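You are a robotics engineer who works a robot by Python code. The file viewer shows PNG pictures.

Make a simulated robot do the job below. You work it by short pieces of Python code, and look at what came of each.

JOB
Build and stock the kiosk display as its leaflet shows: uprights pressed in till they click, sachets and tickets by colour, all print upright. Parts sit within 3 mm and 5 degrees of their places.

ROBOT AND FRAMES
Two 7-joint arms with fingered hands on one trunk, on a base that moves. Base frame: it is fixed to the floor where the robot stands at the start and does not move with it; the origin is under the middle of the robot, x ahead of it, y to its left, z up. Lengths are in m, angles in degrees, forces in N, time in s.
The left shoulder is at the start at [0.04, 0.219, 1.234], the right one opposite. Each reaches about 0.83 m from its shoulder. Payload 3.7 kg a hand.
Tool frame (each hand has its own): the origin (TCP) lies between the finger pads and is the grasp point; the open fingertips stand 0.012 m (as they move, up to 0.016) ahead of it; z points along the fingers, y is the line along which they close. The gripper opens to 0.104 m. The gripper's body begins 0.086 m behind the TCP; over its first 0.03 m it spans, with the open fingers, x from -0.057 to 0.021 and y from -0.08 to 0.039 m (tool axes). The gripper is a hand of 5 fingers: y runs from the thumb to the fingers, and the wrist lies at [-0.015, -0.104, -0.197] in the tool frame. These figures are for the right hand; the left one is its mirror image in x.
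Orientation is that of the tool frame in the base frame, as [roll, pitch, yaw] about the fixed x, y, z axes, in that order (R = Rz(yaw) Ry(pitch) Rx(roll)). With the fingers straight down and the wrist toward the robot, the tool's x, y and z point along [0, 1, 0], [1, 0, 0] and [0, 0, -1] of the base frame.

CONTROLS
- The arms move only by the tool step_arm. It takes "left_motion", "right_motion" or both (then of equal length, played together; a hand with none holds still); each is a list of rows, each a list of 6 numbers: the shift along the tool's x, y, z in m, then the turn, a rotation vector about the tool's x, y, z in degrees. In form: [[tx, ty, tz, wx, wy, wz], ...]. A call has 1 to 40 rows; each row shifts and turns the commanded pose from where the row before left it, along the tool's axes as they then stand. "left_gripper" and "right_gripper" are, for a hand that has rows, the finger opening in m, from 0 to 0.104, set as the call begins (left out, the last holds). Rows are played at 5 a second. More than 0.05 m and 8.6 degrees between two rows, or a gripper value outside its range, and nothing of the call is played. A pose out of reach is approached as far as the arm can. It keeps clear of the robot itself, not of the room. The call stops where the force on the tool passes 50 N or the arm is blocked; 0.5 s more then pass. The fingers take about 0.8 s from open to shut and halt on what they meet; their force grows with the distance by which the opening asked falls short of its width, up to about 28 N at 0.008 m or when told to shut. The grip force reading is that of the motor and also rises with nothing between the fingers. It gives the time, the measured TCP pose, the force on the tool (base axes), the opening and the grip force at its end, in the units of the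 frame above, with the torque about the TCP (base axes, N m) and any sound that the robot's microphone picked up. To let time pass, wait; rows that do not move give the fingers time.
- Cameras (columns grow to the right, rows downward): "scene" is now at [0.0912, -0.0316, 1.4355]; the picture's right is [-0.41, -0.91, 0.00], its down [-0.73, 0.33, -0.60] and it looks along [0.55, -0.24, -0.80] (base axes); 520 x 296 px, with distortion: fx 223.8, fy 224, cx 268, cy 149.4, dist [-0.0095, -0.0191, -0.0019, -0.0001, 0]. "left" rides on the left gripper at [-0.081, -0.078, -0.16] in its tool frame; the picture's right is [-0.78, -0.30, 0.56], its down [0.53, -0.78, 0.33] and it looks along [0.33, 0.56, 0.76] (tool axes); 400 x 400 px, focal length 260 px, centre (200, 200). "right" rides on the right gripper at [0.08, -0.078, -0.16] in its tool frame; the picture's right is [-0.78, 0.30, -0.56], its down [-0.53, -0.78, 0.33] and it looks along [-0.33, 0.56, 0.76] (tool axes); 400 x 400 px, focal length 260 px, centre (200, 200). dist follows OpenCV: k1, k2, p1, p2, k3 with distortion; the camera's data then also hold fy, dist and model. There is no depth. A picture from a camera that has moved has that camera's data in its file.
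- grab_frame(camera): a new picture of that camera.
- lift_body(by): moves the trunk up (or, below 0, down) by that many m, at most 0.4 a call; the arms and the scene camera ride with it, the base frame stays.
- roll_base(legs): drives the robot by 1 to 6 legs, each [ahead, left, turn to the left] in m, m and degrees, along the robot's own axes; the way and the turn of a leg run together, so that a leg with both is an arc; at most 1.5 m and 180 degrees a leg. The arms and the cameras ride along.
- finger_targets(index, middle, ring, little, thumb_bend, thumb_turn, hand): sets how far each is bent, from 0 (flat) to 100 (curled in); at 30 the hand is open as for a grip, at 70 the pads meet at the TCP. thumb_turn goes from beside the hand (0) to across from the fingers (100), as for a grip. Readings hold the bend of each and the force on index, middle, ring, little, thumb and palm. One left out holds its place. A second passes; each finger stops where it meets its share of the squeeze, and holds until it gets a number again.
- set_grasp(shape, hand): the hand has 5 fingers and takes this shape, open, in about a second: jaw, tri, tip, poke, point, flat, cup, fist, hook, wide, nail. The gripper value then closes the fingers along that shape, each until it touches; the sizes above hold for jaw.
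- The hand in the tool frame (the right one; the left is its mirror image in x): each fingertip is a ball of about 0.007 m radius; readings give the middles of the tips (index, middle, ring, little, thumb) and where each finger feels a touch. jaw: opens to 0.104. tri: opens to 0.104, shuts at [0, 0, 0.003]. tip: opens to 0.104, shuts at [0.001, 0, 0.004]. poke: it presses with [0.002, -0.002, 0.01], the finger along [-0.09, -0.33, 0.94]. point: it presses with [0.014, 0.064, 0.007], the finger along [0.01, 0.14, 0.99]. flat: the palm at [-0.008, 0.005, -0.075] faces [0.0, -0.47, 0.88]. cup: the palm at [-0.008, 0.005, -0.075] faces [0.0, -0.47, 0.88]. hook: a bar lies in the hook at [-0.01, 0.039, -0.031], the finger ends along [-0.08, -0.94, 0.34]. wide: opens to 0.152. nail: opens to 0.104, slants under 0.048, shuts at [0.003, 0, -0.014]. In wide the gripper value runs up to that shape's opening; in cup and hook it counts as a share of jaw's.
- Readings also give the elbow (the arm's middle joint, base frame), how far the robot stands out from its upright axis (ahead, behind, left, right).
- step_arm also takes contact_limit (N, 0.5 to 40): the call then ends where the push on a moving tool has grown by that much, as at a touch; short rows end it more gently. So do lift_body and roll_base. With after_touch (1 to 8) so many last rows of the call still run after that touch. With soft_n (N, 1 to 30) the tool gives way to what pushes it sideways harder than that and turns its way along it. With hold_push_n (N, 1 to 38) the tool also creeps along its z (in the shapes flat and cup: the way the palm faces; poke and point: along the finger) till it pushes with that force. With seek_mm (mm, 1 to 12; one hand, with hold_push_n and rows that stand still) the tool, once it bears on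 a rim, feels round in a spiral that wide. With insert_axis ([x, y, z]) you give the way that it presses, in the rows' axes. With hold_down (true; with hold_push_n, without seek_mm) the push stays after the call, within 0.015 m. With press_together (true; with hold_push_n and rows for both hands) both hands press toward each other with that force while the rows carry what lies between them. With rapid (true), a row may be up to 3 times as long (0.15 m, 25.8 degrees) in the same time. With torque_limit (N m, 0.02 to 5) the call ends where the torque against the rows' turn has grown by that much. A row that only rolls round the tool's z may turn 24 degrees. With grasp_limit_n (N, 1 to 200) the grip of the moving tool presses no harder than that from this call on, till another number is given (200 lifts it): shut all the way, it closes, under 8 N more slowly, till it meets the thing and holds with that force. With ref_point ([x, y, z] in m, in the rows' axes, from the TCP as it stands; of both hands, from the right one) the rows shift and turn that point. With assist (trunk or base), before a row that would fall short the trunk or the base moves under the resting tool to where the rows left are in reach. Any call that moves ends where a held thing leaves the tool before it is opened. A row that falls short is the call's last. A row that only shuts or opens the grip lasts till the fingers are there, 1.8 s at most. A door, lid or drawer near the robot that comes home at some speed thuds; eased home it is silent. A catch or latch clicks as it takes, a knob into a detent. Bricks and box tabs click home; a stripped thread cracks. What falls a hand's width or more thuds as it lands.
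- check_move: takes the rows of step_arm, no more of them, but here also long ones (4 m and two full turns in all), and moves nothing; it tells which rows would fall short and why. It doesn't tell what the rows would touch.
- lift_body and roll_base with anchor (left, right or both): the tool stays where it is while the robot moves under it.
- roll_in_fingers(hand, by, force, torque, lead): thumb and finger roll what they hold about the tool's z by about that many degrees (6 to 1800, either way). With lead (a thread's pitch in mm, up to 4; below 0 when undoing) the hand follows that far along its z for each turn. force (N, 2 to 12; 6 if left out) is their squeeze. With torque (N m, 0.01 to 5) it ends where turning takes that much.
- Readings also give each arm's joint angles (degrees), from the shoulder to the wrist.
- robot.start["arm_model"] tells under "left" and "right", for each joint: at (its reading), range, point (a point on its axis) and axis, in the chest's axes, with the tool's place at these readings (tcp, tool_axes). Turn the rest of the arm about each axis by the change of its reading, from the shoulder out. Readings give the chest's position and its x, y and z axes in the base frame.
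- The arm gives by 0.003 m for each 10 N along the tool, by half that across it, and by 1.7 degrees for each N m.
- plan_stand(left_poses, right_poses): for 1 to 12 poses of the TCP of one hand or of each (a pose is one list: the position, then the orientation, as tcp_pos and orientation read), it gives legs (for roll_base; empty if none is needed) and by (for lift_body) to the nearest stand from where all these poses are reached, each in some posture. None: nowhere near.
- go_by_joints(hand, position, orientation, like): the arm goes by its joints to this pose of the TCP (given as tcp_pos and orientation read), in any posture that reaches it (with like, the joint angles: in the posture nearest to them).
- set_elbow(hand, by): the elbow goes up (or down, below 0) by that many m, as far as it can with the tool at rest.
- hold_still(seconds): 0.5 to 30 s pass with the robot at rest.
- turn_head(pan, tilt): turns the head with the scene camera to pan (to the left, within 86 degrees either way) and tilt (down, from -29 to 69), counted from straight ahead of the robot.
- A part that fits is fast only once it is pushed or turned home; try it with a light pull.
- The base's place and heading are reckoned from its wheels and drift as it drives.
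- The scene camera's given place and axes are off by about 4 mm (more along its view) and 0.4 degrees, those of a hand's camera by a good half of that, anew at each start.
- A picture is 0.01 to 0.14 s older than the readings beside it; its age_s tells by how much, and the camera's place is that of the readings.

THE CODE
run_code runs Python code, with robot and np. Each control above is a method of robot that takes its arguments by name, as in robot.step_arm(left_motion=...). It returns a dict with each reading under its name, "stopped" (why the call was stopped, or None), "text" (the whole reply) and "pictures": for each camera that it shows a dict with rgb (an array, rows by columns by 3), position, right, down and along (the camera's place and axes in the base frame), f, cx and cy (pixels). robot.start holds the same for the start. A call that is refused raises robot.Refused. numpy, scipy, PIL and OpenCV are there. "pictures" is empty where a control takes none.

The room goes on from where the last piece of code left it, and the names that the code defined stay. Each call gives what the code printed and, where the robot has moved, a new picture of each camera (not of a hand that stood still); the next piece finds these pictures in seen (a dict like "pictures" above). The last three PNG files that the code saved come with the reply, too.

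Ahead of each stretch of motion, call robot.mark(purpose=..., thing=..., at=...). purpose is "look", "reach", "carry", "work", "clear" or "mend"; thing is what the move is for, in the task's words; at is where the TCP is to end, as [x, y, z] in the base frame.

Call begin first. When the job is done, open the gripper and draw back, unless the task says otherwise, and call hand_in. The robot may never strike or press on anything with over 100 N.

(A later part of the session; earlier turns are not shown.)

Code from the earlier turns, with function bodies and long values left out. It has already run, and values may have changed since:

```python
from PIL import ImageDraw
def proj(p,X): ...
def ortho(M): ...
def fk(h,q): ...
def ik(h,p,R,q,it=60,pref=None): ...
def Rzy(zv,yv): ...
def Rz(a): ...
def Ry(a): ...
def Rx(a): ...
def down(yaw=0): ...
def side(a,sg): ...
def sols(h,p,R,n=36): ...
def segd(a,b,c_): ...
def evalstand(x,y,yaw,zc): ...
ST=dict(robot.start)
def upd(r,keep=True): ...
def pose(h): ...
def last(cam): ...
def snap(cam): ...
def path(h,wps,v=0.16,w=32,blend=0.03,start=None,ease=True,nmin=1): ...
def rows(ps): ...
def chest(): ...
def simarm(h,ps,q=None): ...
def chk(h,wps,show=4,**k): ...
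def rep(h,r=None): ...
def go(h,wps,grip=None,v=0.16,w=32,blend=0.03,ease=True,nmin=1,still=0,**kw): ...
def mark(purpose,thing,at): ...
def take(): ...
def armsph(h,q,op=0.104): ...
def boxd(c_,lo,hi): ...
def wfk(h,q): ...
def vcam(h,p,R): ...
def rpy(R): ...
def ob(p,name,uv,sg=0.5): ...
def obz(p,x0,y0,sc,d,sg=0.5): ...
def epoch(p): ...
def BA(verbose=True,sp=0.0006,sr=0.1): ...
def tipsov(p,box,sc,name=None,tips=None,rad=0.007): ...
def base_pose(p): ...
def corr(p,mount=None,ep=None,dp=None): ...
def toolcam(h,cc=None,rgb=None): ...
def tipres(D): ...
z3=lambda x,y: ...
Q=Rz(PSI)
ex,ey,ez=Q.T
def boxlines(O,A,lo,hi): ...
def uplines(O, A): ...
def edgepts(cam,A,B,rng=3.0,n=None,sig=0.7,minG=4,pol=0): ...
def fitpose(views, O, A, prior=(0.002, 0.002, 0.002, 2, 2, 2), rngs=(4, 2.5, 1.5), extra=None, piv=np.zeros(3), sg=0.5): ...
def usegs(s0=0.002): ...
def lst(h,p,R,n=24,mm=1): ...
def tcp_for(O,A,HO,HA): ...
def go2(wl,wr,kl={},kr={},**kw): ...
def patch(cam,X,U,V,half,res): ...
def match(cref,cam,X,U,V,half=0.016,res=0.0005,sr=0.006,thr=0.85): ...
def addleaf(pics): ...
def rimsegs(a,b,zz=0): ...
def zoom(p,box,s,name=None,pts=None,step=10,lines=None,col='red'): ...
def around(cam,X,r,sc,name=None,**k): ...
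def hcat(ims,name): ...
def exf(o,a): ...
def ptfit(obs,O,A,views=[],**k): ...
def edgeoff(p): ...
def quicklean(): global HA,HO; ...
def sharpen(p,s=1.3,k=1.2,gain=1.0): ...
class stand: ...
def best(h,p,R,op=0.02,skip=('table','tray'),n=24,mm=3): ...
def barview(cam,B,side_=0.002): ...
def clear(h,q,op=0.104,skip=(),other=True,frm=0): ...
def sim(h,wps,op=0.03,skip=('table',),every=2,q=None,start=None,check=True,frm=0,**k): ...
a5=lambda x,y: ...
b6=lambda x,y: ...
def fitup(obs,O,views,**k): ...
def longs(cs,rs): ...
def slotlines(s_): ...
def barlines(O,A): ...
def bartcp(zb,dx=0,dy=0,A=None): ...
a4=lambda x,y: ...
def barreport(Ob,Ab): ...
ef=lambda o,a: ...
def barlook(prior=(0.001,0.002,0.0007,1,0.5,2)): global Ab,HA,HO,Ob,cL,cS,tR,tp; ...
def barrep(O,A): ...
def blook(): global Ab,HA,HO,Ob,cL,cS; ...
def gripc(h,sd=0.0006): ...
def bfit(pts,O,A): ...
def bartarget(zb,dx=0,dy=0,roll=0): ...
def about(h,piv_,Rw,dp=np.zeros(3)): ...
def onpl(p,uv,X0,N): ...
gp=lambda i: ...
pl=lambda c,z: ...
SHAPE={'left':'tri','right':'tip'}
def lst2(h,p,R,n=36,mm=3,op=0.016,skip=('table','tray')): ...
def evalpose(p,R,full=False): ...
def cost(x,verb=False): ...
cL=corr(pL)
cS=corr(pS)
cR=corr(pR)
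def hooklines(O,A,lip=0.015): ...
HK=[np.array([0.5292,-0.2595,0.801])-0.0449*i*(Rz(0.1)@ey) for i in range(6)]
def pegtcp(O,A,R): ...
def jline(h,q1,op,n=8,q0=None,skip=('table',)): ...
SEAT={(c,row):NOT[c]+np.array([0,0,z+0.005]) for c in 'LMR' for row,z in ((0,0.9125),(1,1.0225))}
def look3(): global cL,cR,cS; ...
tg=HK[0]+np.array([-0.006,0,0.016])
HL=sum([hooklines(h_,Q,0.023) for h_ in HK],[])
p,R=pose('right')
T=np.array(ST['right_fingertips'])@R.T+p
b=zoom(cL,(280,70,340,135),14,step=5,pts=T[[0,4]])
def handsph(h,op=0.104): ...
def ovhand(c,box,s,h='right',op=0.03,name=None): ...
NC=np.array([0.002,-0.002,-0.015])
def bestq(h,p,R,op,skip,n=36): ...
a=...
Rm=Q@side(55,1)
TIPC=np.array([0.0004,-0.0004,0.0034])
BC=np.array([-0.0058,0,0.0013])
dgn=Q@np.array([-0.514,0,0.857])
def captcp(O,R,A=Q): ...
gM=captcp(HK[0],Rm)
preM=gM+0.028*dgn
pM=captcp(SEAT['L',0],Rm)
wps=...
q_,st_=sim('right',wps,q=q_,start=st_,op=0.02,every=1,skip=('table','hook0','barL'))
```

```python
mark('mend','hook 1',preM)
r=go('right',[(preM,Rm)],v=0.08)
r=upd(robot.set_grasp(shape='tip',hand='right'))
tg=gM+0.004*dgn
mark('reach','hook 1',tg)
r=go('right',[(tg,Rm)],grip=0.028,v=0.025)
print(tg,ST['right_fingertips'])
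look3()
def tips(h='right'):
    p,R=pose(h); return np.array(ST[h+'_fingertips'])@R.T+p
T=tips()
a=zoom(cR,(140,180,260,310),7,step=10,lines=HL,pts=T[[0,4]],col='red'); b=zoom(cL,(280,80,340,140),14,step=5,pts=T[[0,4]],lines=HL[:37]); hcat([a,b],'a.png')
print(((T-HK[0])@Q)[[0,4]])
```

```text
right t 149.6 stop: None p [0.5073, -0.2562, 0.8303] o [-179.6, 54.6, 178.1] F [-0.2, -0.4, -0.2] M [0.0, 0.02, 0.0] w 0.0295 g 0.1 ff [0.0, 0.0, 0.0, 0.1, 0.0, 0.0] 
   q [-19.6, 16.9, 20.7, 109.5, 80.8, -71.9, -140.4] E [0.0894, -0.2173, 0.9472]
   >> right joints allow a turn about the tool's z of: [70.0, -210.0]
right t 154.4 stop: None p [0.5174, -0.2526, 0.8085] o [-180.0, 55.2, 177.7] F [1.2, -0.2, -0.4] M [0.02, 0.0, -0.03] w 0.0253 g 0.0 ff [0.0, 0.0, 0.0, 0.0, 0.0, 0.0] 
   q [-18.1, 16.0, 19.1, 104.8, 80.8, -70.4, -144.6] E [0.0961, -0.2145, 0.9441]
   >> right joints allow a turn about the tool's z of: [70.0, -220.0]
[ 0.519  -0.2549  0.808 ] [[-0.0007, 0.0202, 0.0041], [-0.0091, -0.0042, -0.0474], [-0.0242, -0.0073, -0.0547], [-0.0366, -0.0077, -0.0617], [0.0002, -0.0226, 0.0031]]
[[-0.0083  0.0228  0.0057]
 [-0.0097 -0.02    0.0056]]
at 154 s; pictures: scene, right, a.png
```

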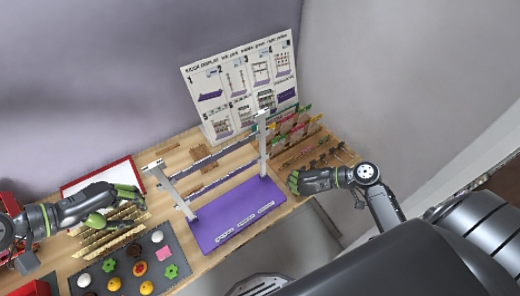

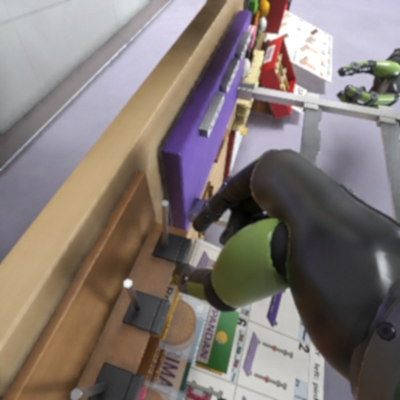

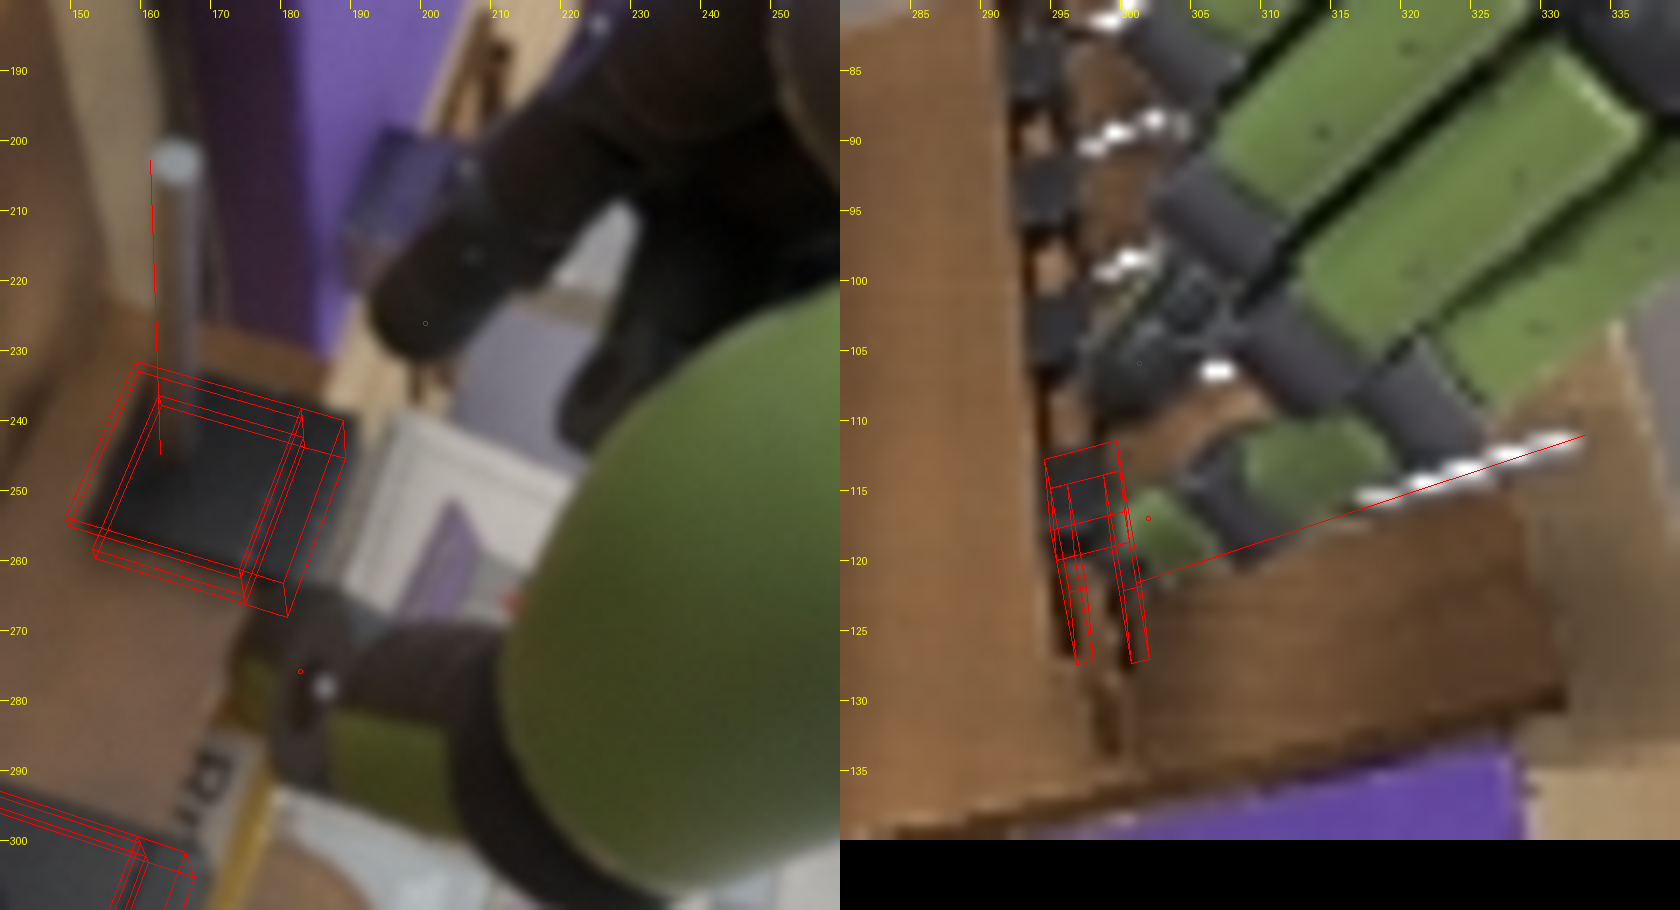

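```python
p,R=pose('right')
t1=p+0.0023*ex-0.001*ey+np.array([0,0,-0.002]); tg=t1-0.0045*dgn
mark('reach','hook 1',tg)
r=go('right',[(t1,R),(tg,R)],v=0.007,ease=False,blend=0.0005,contact_limit=3.0)
print(ST['right_fingertips'],ST.get('right_touch'))
look3(); T=tips()
a=zoom(cR,(140,180,260,310),7,step=10,lines=HL,pts=T[[0,4]],col='red'); b=zoom(cL,(280,80,340,140),14,step=5,pts=T[[0,4]],lines=HL[:37]); hcat([a,b],'a.png')
print(((T-HK[0])@Q)[[0,4]])
```

```text
right t 156.0 stop: stopped in row 5 (right hand): the force on the tool changed by as much as was asked; the commanded pose now lies on the row's line, as far along as the tool got p [0.5187, -0.256, 0.8054] o [-180.0, 55.2, 177.7] F [-0.1, 0.3, -0.5] M [0.01, 0.04, 0.01] w 0.0258 g 0.1 ff [0.1, 0.0, 0.0, 0.1, 0.0, 0.0] 
   q [-17.6, 16.1, 19.0, 104.0, 80.9, -70.3, -145.0] E [0.0991, -0.2171, 0.9433]
   >> right joints allow a turn about the tool's z of: [70.0, -220.0]
   >> stopped in row 5 (right hand): the force on the tool changed by as much as was asked; the commanded pose now lies on the row's line, as far along as the tool got
[[-0.0007, 0.0202, 0.0041], [-0.0091, -0.0042, -0.0474], [-0.0242, -0.0073, -0.0547], [-0.0366, -0.0077, -0.0617], [0.0002, -0.0226, 0.0031]] None
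[[-0.0068  0.0195  0.0026]
 [-0.0082 -0.0233  0.0025]]
at 156 s; pictures: scene, a.png
```

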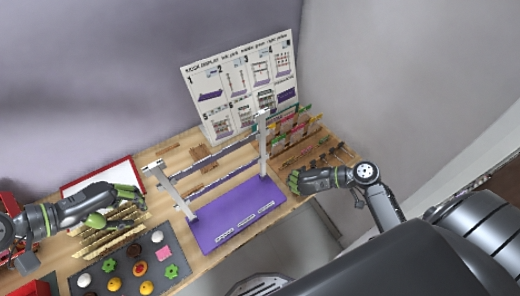

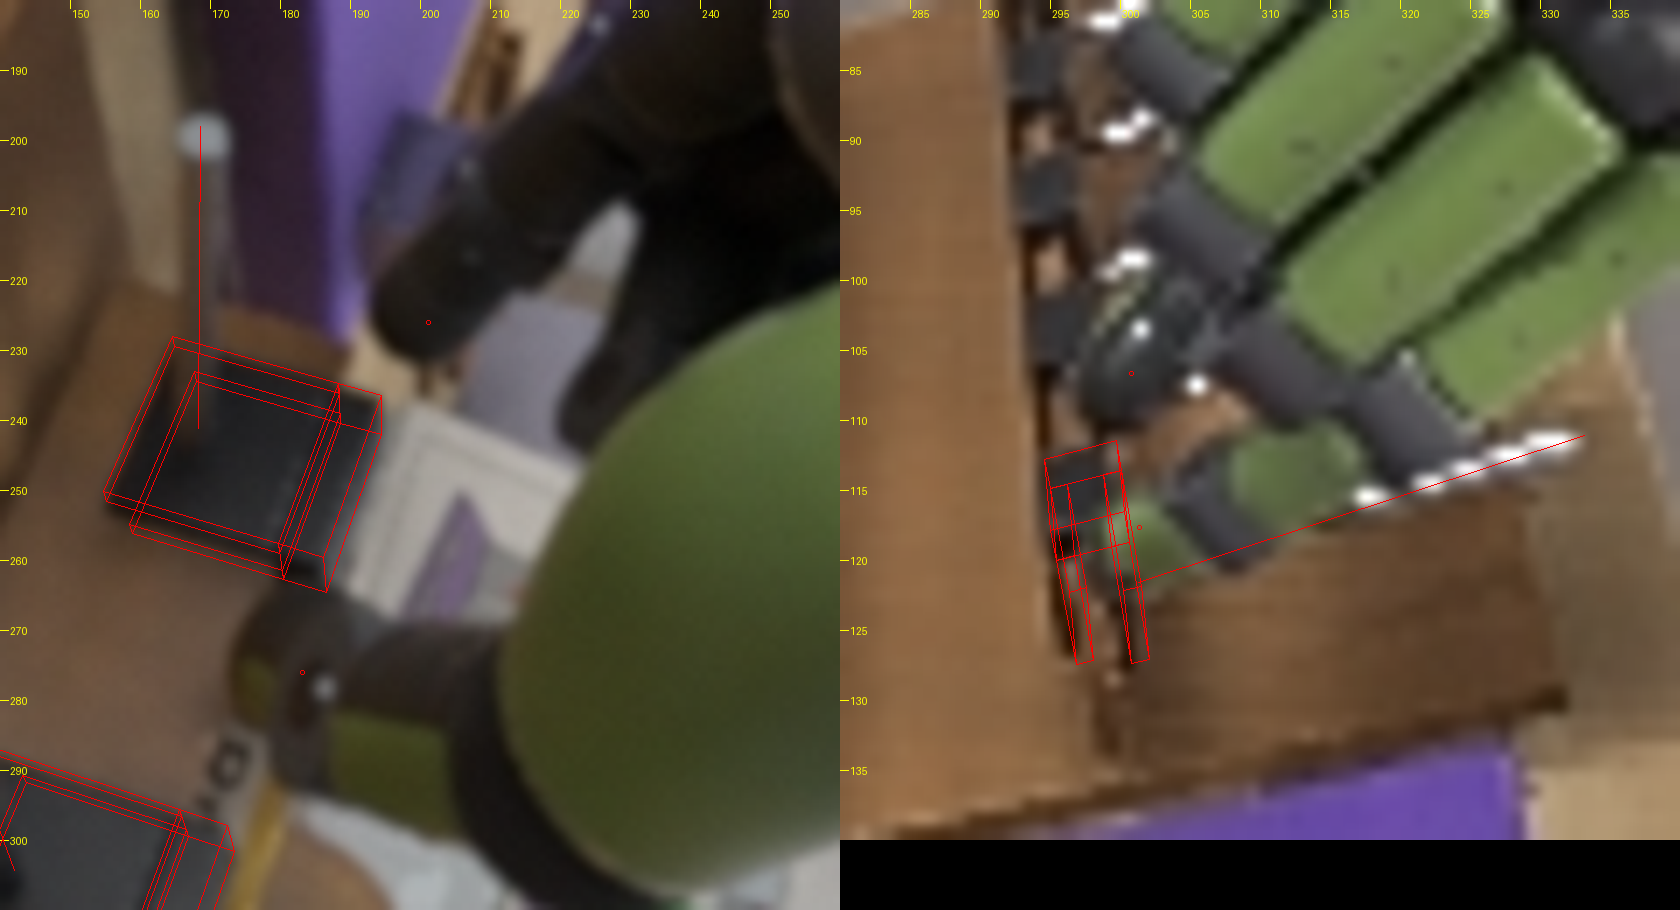

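```python
p,R=pose('right')
tg=p+0.0008*ex+0.001*ey-0.0035*dgn
mark('reach','hook 1',tg)
r=go('right',[(tg,R)],v=0.005,ease=False,contact_limit=4.5)
print(ST['right_fingertips'],ST.get('right_touch'))
look3(); T=tips()
a=zoom(cR,(140,180,260,310),7,step=10,lines=HL,pts=T[[0,4]],col='red'); b=zoom(cL,(280,80,340,140),14,step=5,pts=T[[0,4]],lines=HL[:37]); hcat([a,b],'a.png')
print(((T-HK[0])@Q)[[0,4]])
```

```text
right t 157.7 stop: stopped in row 5 (right hand): the force on the tool changed by as much as was asked; the commanded pose now lies on the row's line, as far along as the tool got p [0.5193, -0.2548, 0.8056] o [-180.0, 55.1, 177.7] F [-0.2, -0.4, 0.3] M [-0.02, -0.02, -0.02] w 0.0258 g 0.0 ff [0.0, 0.0, 0.0, 0.0, 0.0, 0.0] 
   q [-17.4, 16.2, 18.9, 103.9, 80.9, -70.3, -144.9] E [0.0993, -0.2167, 0.9415]
   >> right joints allow a turn about the tool's z of: [70.0, -220.0]
   >> stopped in row 5 (right hand): the force on the tool changed by as much as was asked; the commanded pose now lies on the row's line, as far along as the tool got
[[-0.0007, 0.0202, 0.0041], [-0.0091, -0.0042, -0.0474], [-0.0242, -0.0073, -0.0547], [-0.0366, -0.0077, -0.0617], [0.0002, -0.0226, 0.0031]] None
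[[-0.0063  0.0207  0.0028]
 [-0.0077 -0.0221  0.0027]]
at 158 s; pictures: scene, a.png
```

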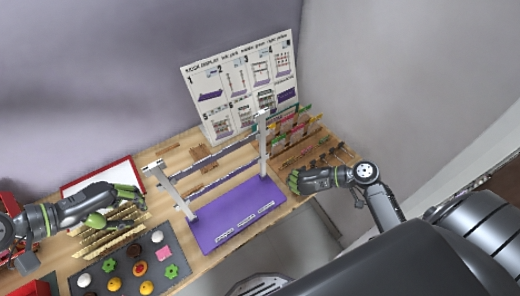

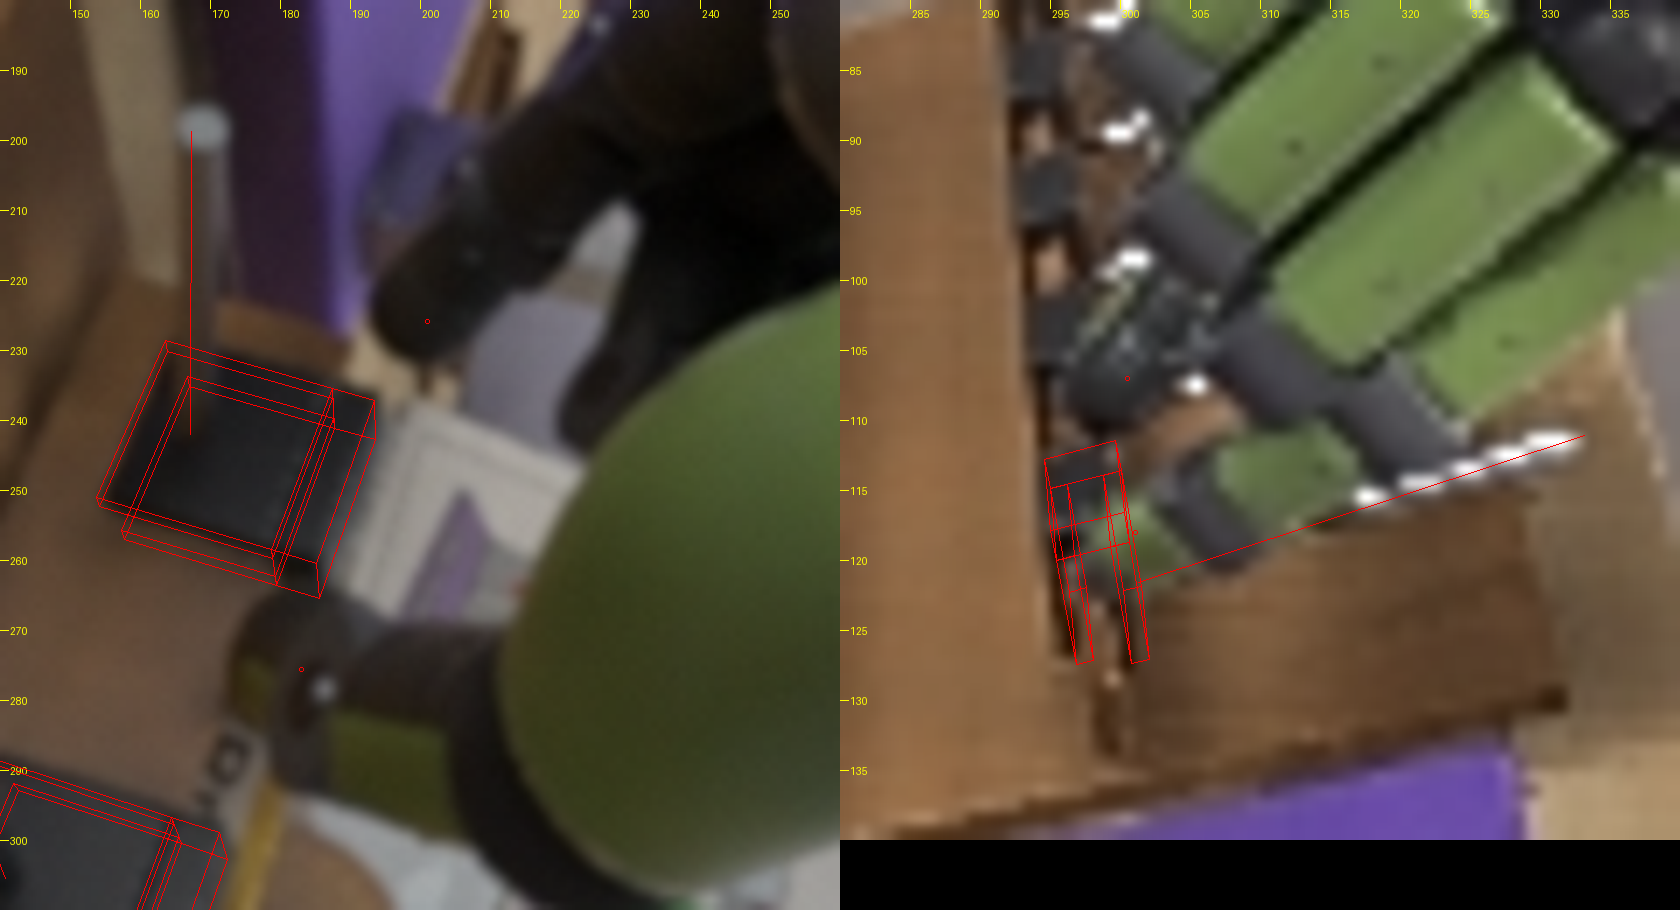

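```python
mark('reach','hook 1',pose('right')[0])
r=upd(robot.step_arm(right_motion=[[0.]*6],right_gripper=0.0,grasp_limit_n=5)); rep('right',r)
print(ST['right_fingertips'],ST.get('right_touch'))
look3(); T=tips(); print(((T-HK[0])@Q)[[0,4]])
a=zoom(cR,(140,180,240,290),8,step=10,lines=HL,pts=T[[0,4]],col='red')
r=upd(robot.hold_still(seconds=1.5)); rep('right',r)
print(ST['right_fingertips'],ST.get('right_touch'))
look3(); T=tips(); print(((T-HK[0])@Q)[[0,4]])
b=zoom(cR,(140,180,240,290),8,step=10)
hcat([a,b],'a.png')
```

```text
right t 158.8 stop: None p [0.5183, -0.255, 0.8065] o [-180.0, 55.1, 177.7] F [-2.7, -0.3, 1.4] M [0.0, -0.04, 0.01] w 0.0138 g 5.2 ff [3.8, 0.0, 0.0, 0.0, 3.0, 0.1] 
   q [-17.7, 16.2, 18.9, 104.2, 80.9, -70.4, -144.7] E [0.1004, -0.2193, 0.9409]
   >> right joints allow a turn about the tool's z of: [70.0, -220.0]
[[0.0009, 0.0089, 0.0029], [-0.0087, -0.0039, -0.0521], [-0.0253, -0.0073, -0.0593], [-0.036, -0.0076, -0.0666], [0.0003, -0.0116, 0.0022]] [[-0.0017, 0.0095, 0.0098], None, None, None, [-0.0003, -0.0114, 0.0097]]
[[-0.0092  0.0092  0.0031]
 [-0.0095 -0.0113  0.004 ]]
right t 160.2 stop: None p [0.5183, -0.255, 0.8065] o [-180.0, 55.2, 177.8] F [-2.5, 1.3, 2.0] M [0.0, 0.01, -0.03] w 0.0128 g 4.7 ff [3.9, 0.1, 0.1, 0.1, 3.0, 0.1] 
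   q [-17.7, 16.2, 19.0, 104.2, 81.0, -70.4, -144.8] E [0.1004, -0.2193, 0.9409]
[[0.0009, 0.0089, 0.0029], [-0.009, -0.0036, -0.0574], [-0.0246, -0.0051, -0.0644], [-0.0365, -0.0058, -0.069], [0.0003, -0.0116, 0.0022]] [[-0.0013, 0.0086, 0.0093], None, None, None, [-0.0012, -0.0118, 0.0102]]
[[-0.0092  0.0092  0.0031]
 [-0.0094 -0.0113  0.004 ]]
at 160 s; pictures: scene, right, a.png
```

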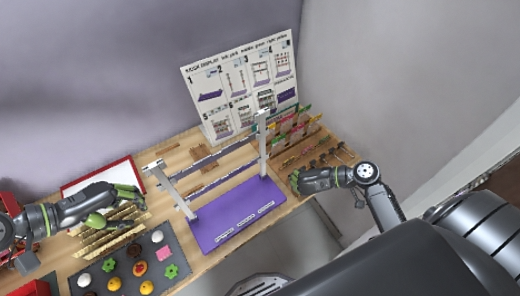

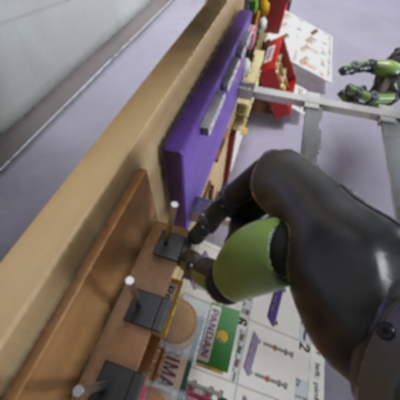

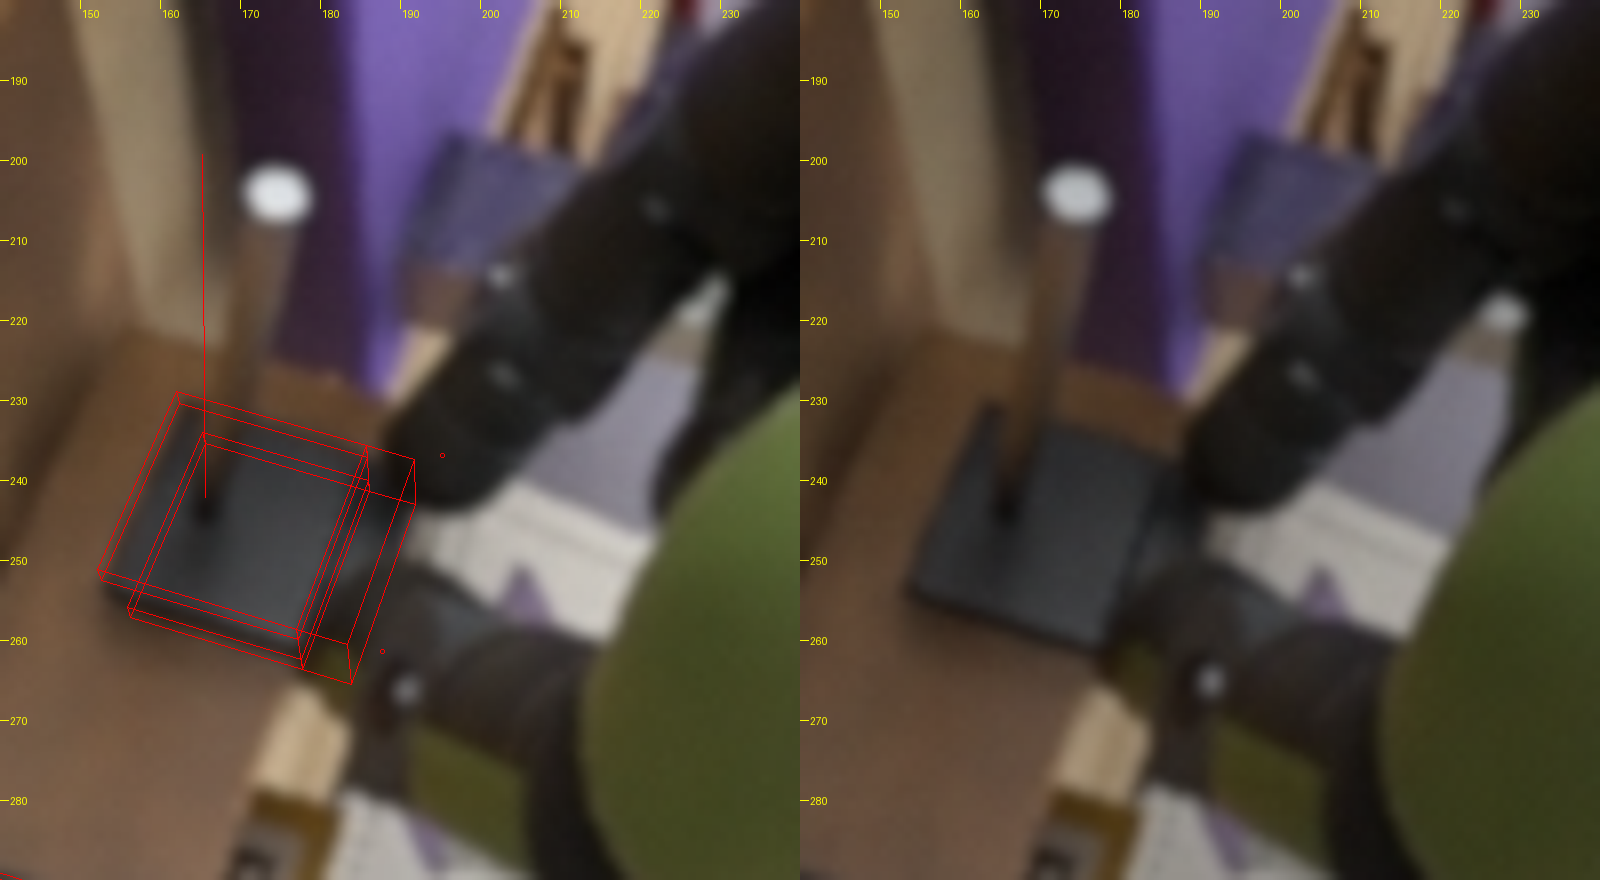

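```python
Rm=Q@side(60,1); TIPC=np.array([0.0005,-0.0005,0.0028]); BC=np.array([0.0003,0,0.003])
gM=captcp(HK[0],Rm)
mark('mend','hook 1',gM)
p,R=pose('right')
r=upd(robot.step_arm(right_motion=[[0.]*6],right_gripper=0.030)); 
r=go('right',[(p+[0,0,0.003],R),(gM+[0,0,0.003],Rm)],v=0.02,w=12,blend=0.002)
look3(); T=tips()
a=zoom(cR,(140,180,260,310),7,step=10,lines=HL,pts=T[[0,4]],col='red'); b=zoom(cL,(280,80,340,140),14,step=5,pts=T[[0,4]],lines=HL[:74]); hcat([a,b],'a.png')
print(((T-HK[0])@Q)[[0,4]],ST['right_fingertips'])
```

```text
right t 163.1 stop: None p [0.528, -0.2555, 0.8106] o [179.4, 60.0, 177.4] F [-0.4, -0.5, -1.3] M [0.0, 0.01, 0.02] w 0.0317 g 0.0 ff [0.0, 0.0, 0.0, 0.0, 0.0, 0.0] 
   q [-17.2, 14.8, 19.7, 102.2, 84.2, -69.4, -151.1] E [0.1047, -0.2099, 0.94]
   >> right joints allow a turn about the tool's z of: [80.0, -220.0]
[[ 0.0022  0.0231  0.0081]
 [ 0.0005 -0.0231  0.0081]] [[-0.0004, 0.0229, 0.0039], [-0.0092, -0.0028, -0.0469], [-0.0249, -0.0071, -0.0553], [-0.0362, -0.0082, -0.0617], [0.0003, -0.0233, 0.0022]]
at 163 s; pictures: scene, right, a.png
```

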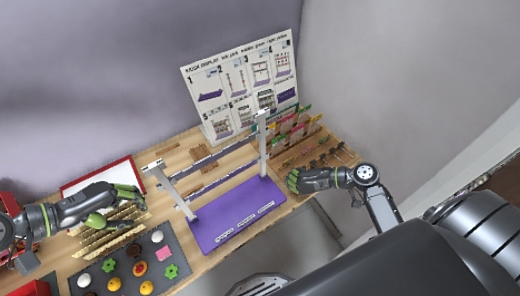

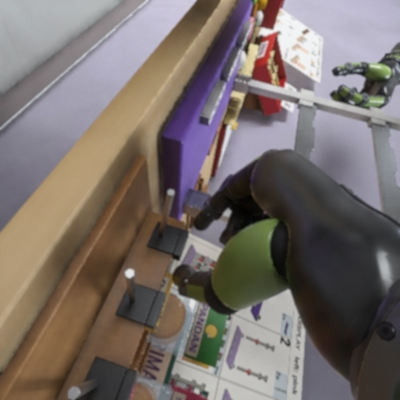

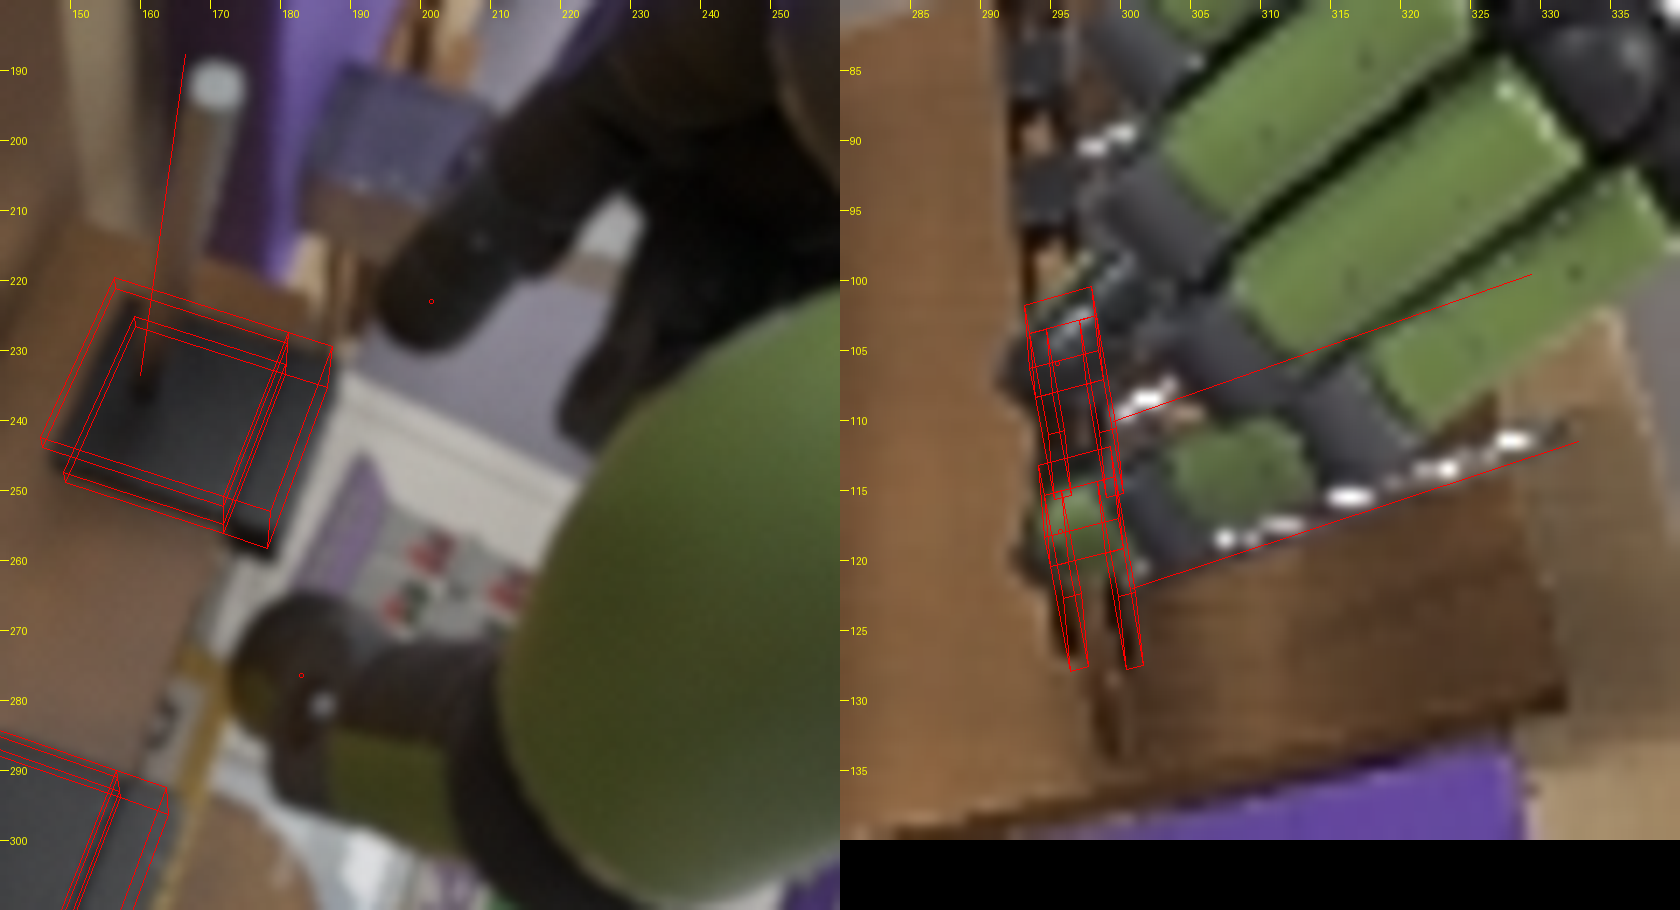

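```python
HK[0]=HK[0]-0.0015*ey
HL=sum([hooklines(h_,Q,0.023) for h_ in HK],[])
p,R=pose('right')
t1=p-0.0015*ey+[0,0,-0.002]; tg=t1+np.array([0,0,-0.007])
mark('reach','hook 1',tg)
r=go('right',[(t1,R),(tg,R)],v=0.01,ease=False,blend=0.0005,contact_limit=4.5)
look3(); T=tips()
a=zoom(cR,(140,180,260,310),7,step=10,lines=HL,pts=T[[0,4]],col='red'); b=zoom(cL,(280,80,340,140),14,step=5,pts=T[[0,4]]); hcat([a,b],'a.png')
print(((T-HK[0])@Q)[[0,4]],ST['right_fingertips'])
```

```text
right t 164.2 stop: None p [0.5262, -0.2561, 0.8029] o [179.4, 60.2, 177.3] F [0.3, -0.2, 3.7] M [-0.04, -0.02, -0.04] w 0.0314 g 0.0 ff [1.4, 0.0, 0.1, 0.1, 1.7, 0.0] 
   q [-17.0, 14.7, 19.6, 100.5, 84.8, -69.2, -153.0] E [0.1052, -0.2124, 0.94]
   >> right joints allow a turn about the tool's z of: [80.0, -220.0]
[[ 0.0004  0.0239  0.0004]
 [ 0.     -0.0219  0.0012]] [[-0.0004, 0.0229, 0.0039], [-0.0081, -0.0028, -0.047], [-0.0249, -0.0071, -0.0553], [-0.0362, -0.0082, -0.0617], [-0.0011, -0.0229, 0.003]]
at 164 s; pictures: scene, right, a.png
```

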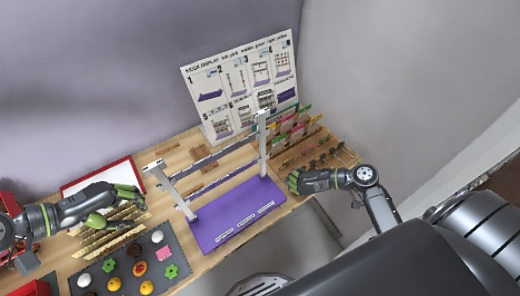

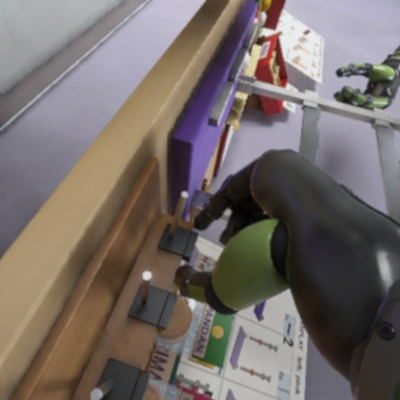

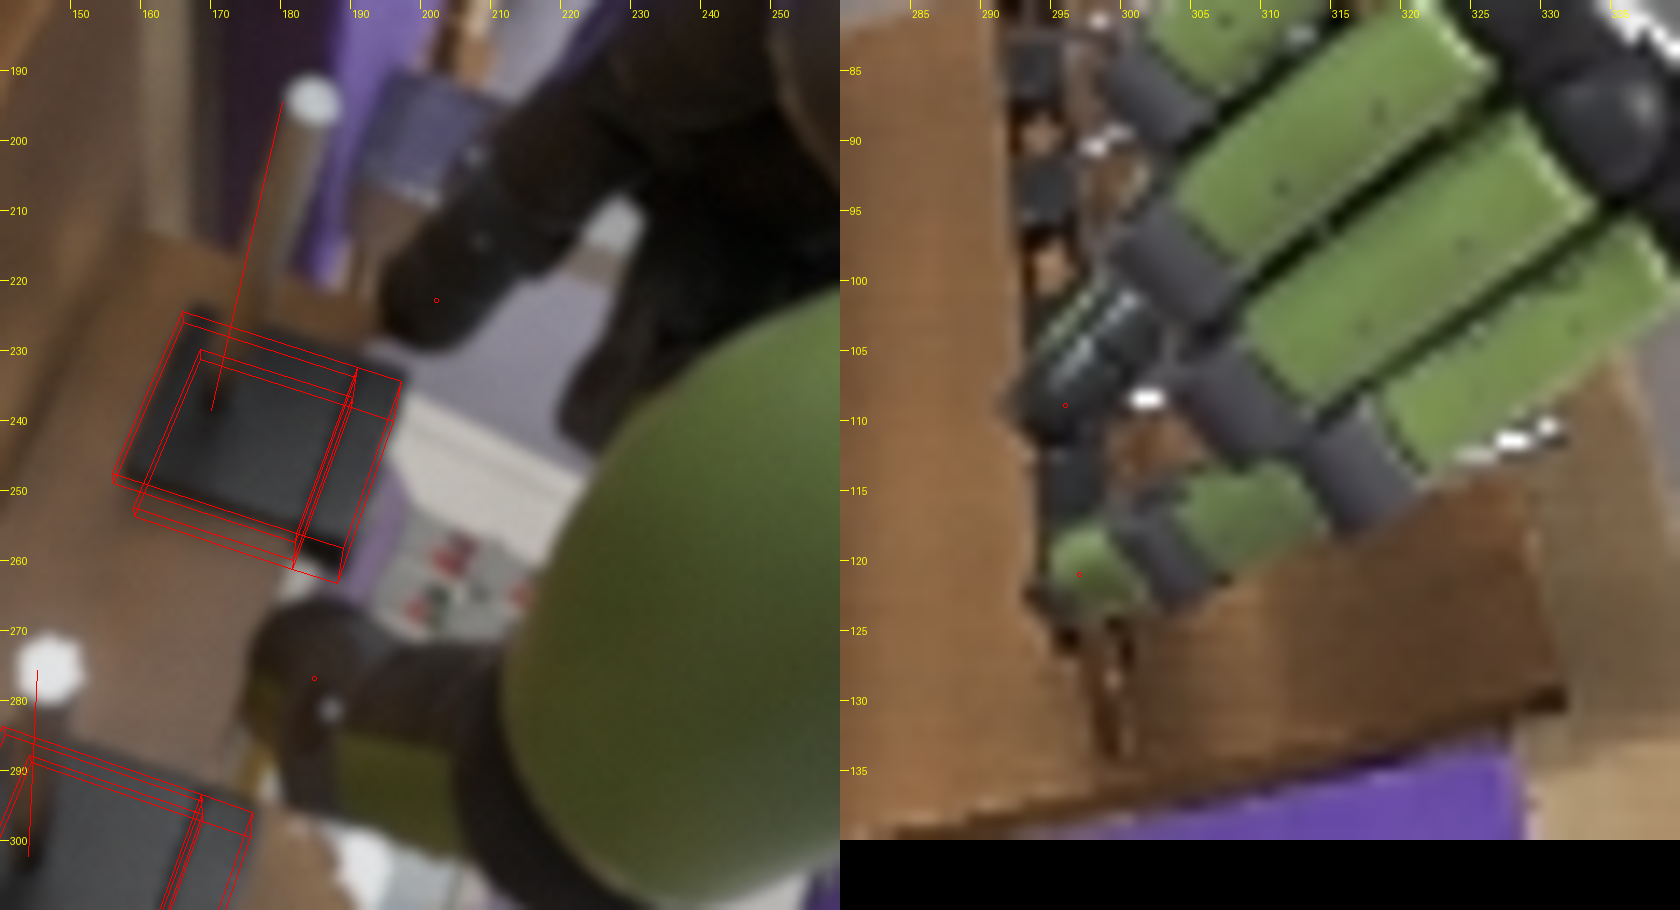

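```python
mark('reach','hook 1',pose('right')[0])
r=upd(robot.step_arm(right_motion=[[0.]*6],right_gripper=0.0,grasp_limit_n=9)); rep('right',r)
print(ST['right_fingertips'],ST.get('right_touch'))
look3(); T=tips(); print(((T-HK[0])@Q)[[0,4]])
a=zoom(cR,(140,180,260,310),7,step=10,lines=HL,pts=T[[0,4]],col='red'); b=zoom(cL,(280,80,340,140),14,step=5,pts=T[[0,4]]); hcat([a,b],'a.png')
```

```text
right t 164.9 stop: None p [0.5275, -0.2574, 0.8029] o [179.6, 60.2, 177.5] F [0.0, -1.4, 3.6] M [-0.02, 0.01, 0.0] w 0.0293 g 0.1 ff [1.1, 0.1, 0.1, 0.0, 2.3, 0.0] 
   q [-17.0, 14.8, 19.7, 100.4, 84.8, -69.2, -153.1] E [0.1052, -0.2124, 0.94]
   >> right joints allow a turn about the tool's z of: [80.0, -220.0]
[[0.0, 0.0237, 0.0038], [-0.0089, -0.0027, -0.0469], [-0.0249, -0.0071, -0.0553], [-0.0362, -0.0082, -0.0617], [-0.0019, -0.0188, 0.0034]] [[0.0034, 0.02, 0.0072], None, None, None, [0.0038, -0.0187, 0.0062]]
[[ 0.0015  0.0234  0.0001]
 [ 0.0021 -0.0191  0.0018]]
at 165 s; pictures: scene, a.png
```

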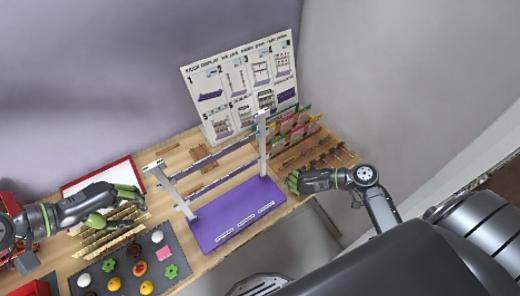

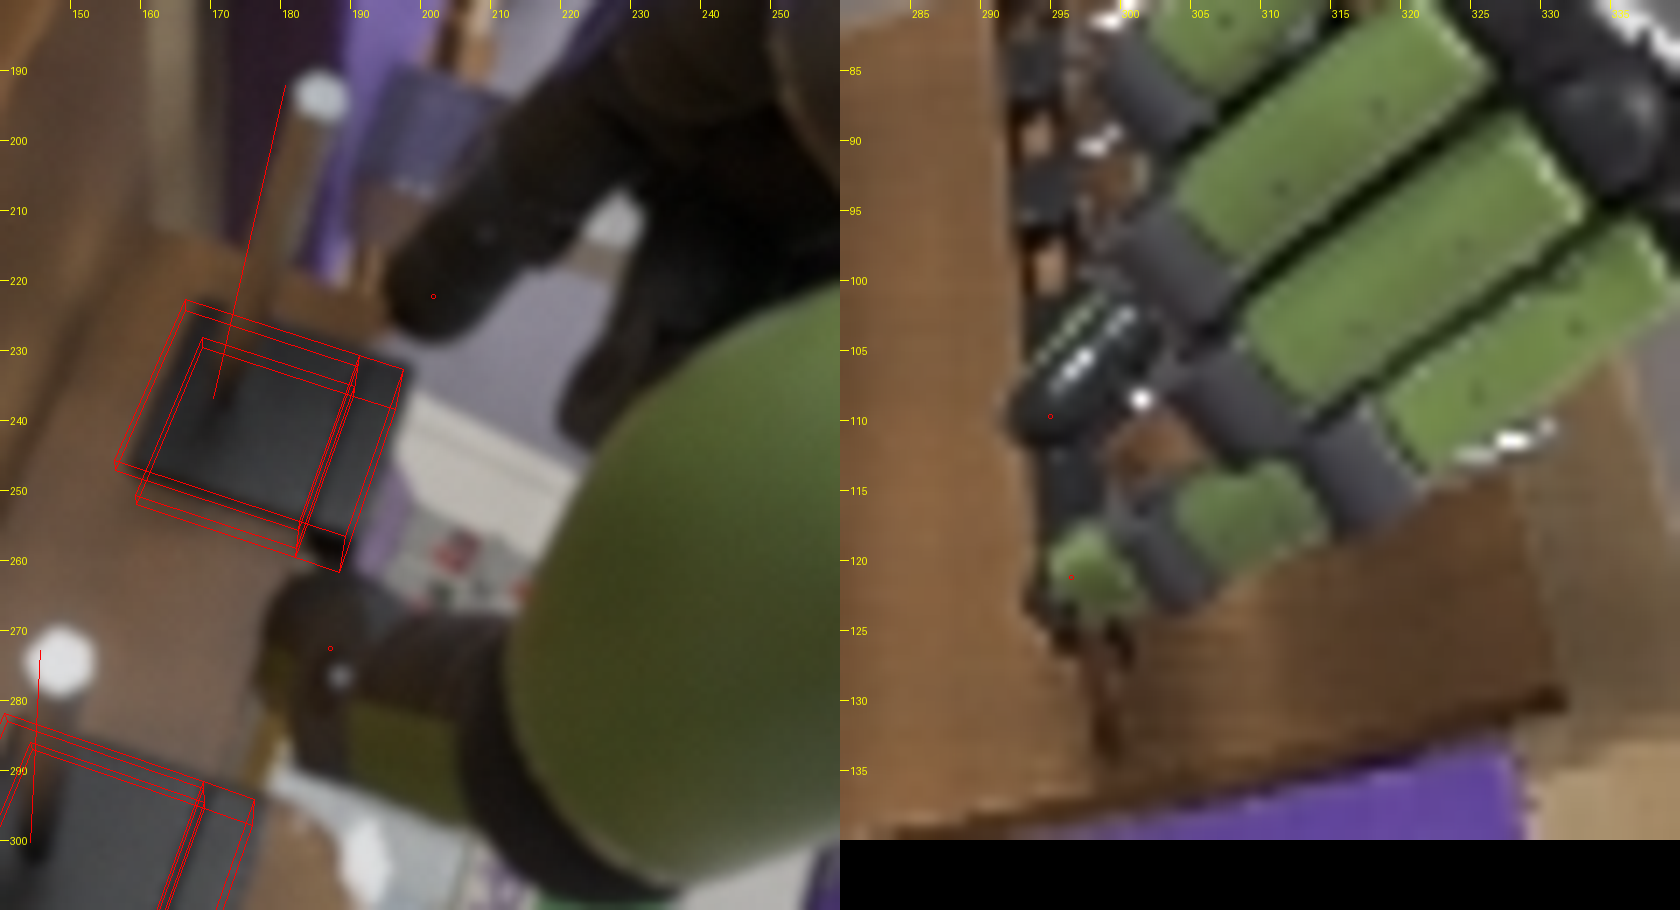

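```python
p,R=pose('right')
mark('reach','hook 1',p+[0,0,0.001])
r=go('right',[(p+np.array([0,0,0.0013]),R)],v=0.005,ease=False,still=5)
print(ST['right_fingertips'],ST.get('right_touch'))
look3(); T=tips(); print(((T-HK[0])@Q)[[0,4]])
a=zoom(cR,(140,180,260,310),7,step=10,lines=HL,pts=T[[0,4]],col='red'); b=zoom(cL,(280,80,340,140),14,step=5,pts=T[[0,4]]); hcat([a,b],'a.png')
```

```text
right t 166.8 stop: None p [0.5263, -0.2557, 0.8029] o [179.2, 60.3, 177.4] F [0.1, 1.1, 2.7] M [0.06, -0.01, 0.01] w 0.0219 g 8.6 ff [8.3, 0.0, 0.0, 0.0, 7.7, 0.1] 
   q [-16.9, 14.8, 19.6, 100.4, 84.8, -69.3, -152.8] E [0.1058, -0.2085, 0.9396]
   >> right joints allow a turn about the tool's z of: [80.0, -220.0]
[[0.0001, 0.0194, 0.0035], [-0.0085, -0.0033, -0.0587], [-0.0254, -0.0065, -0.0651], [-0.0369, -0.0069, -0.0713], [-0.0011, -0.0114, 0.0015]] [[-0.0003, 0.0161, 0.0043], None, None, None, [-0.0003, -0.0083, 0.0026]]
[[-0.0002  0.0208  0.0002]
 [-0.0011 -0.01    0.002 ]]
at 167 s; pictures: scene, right, a.png
```

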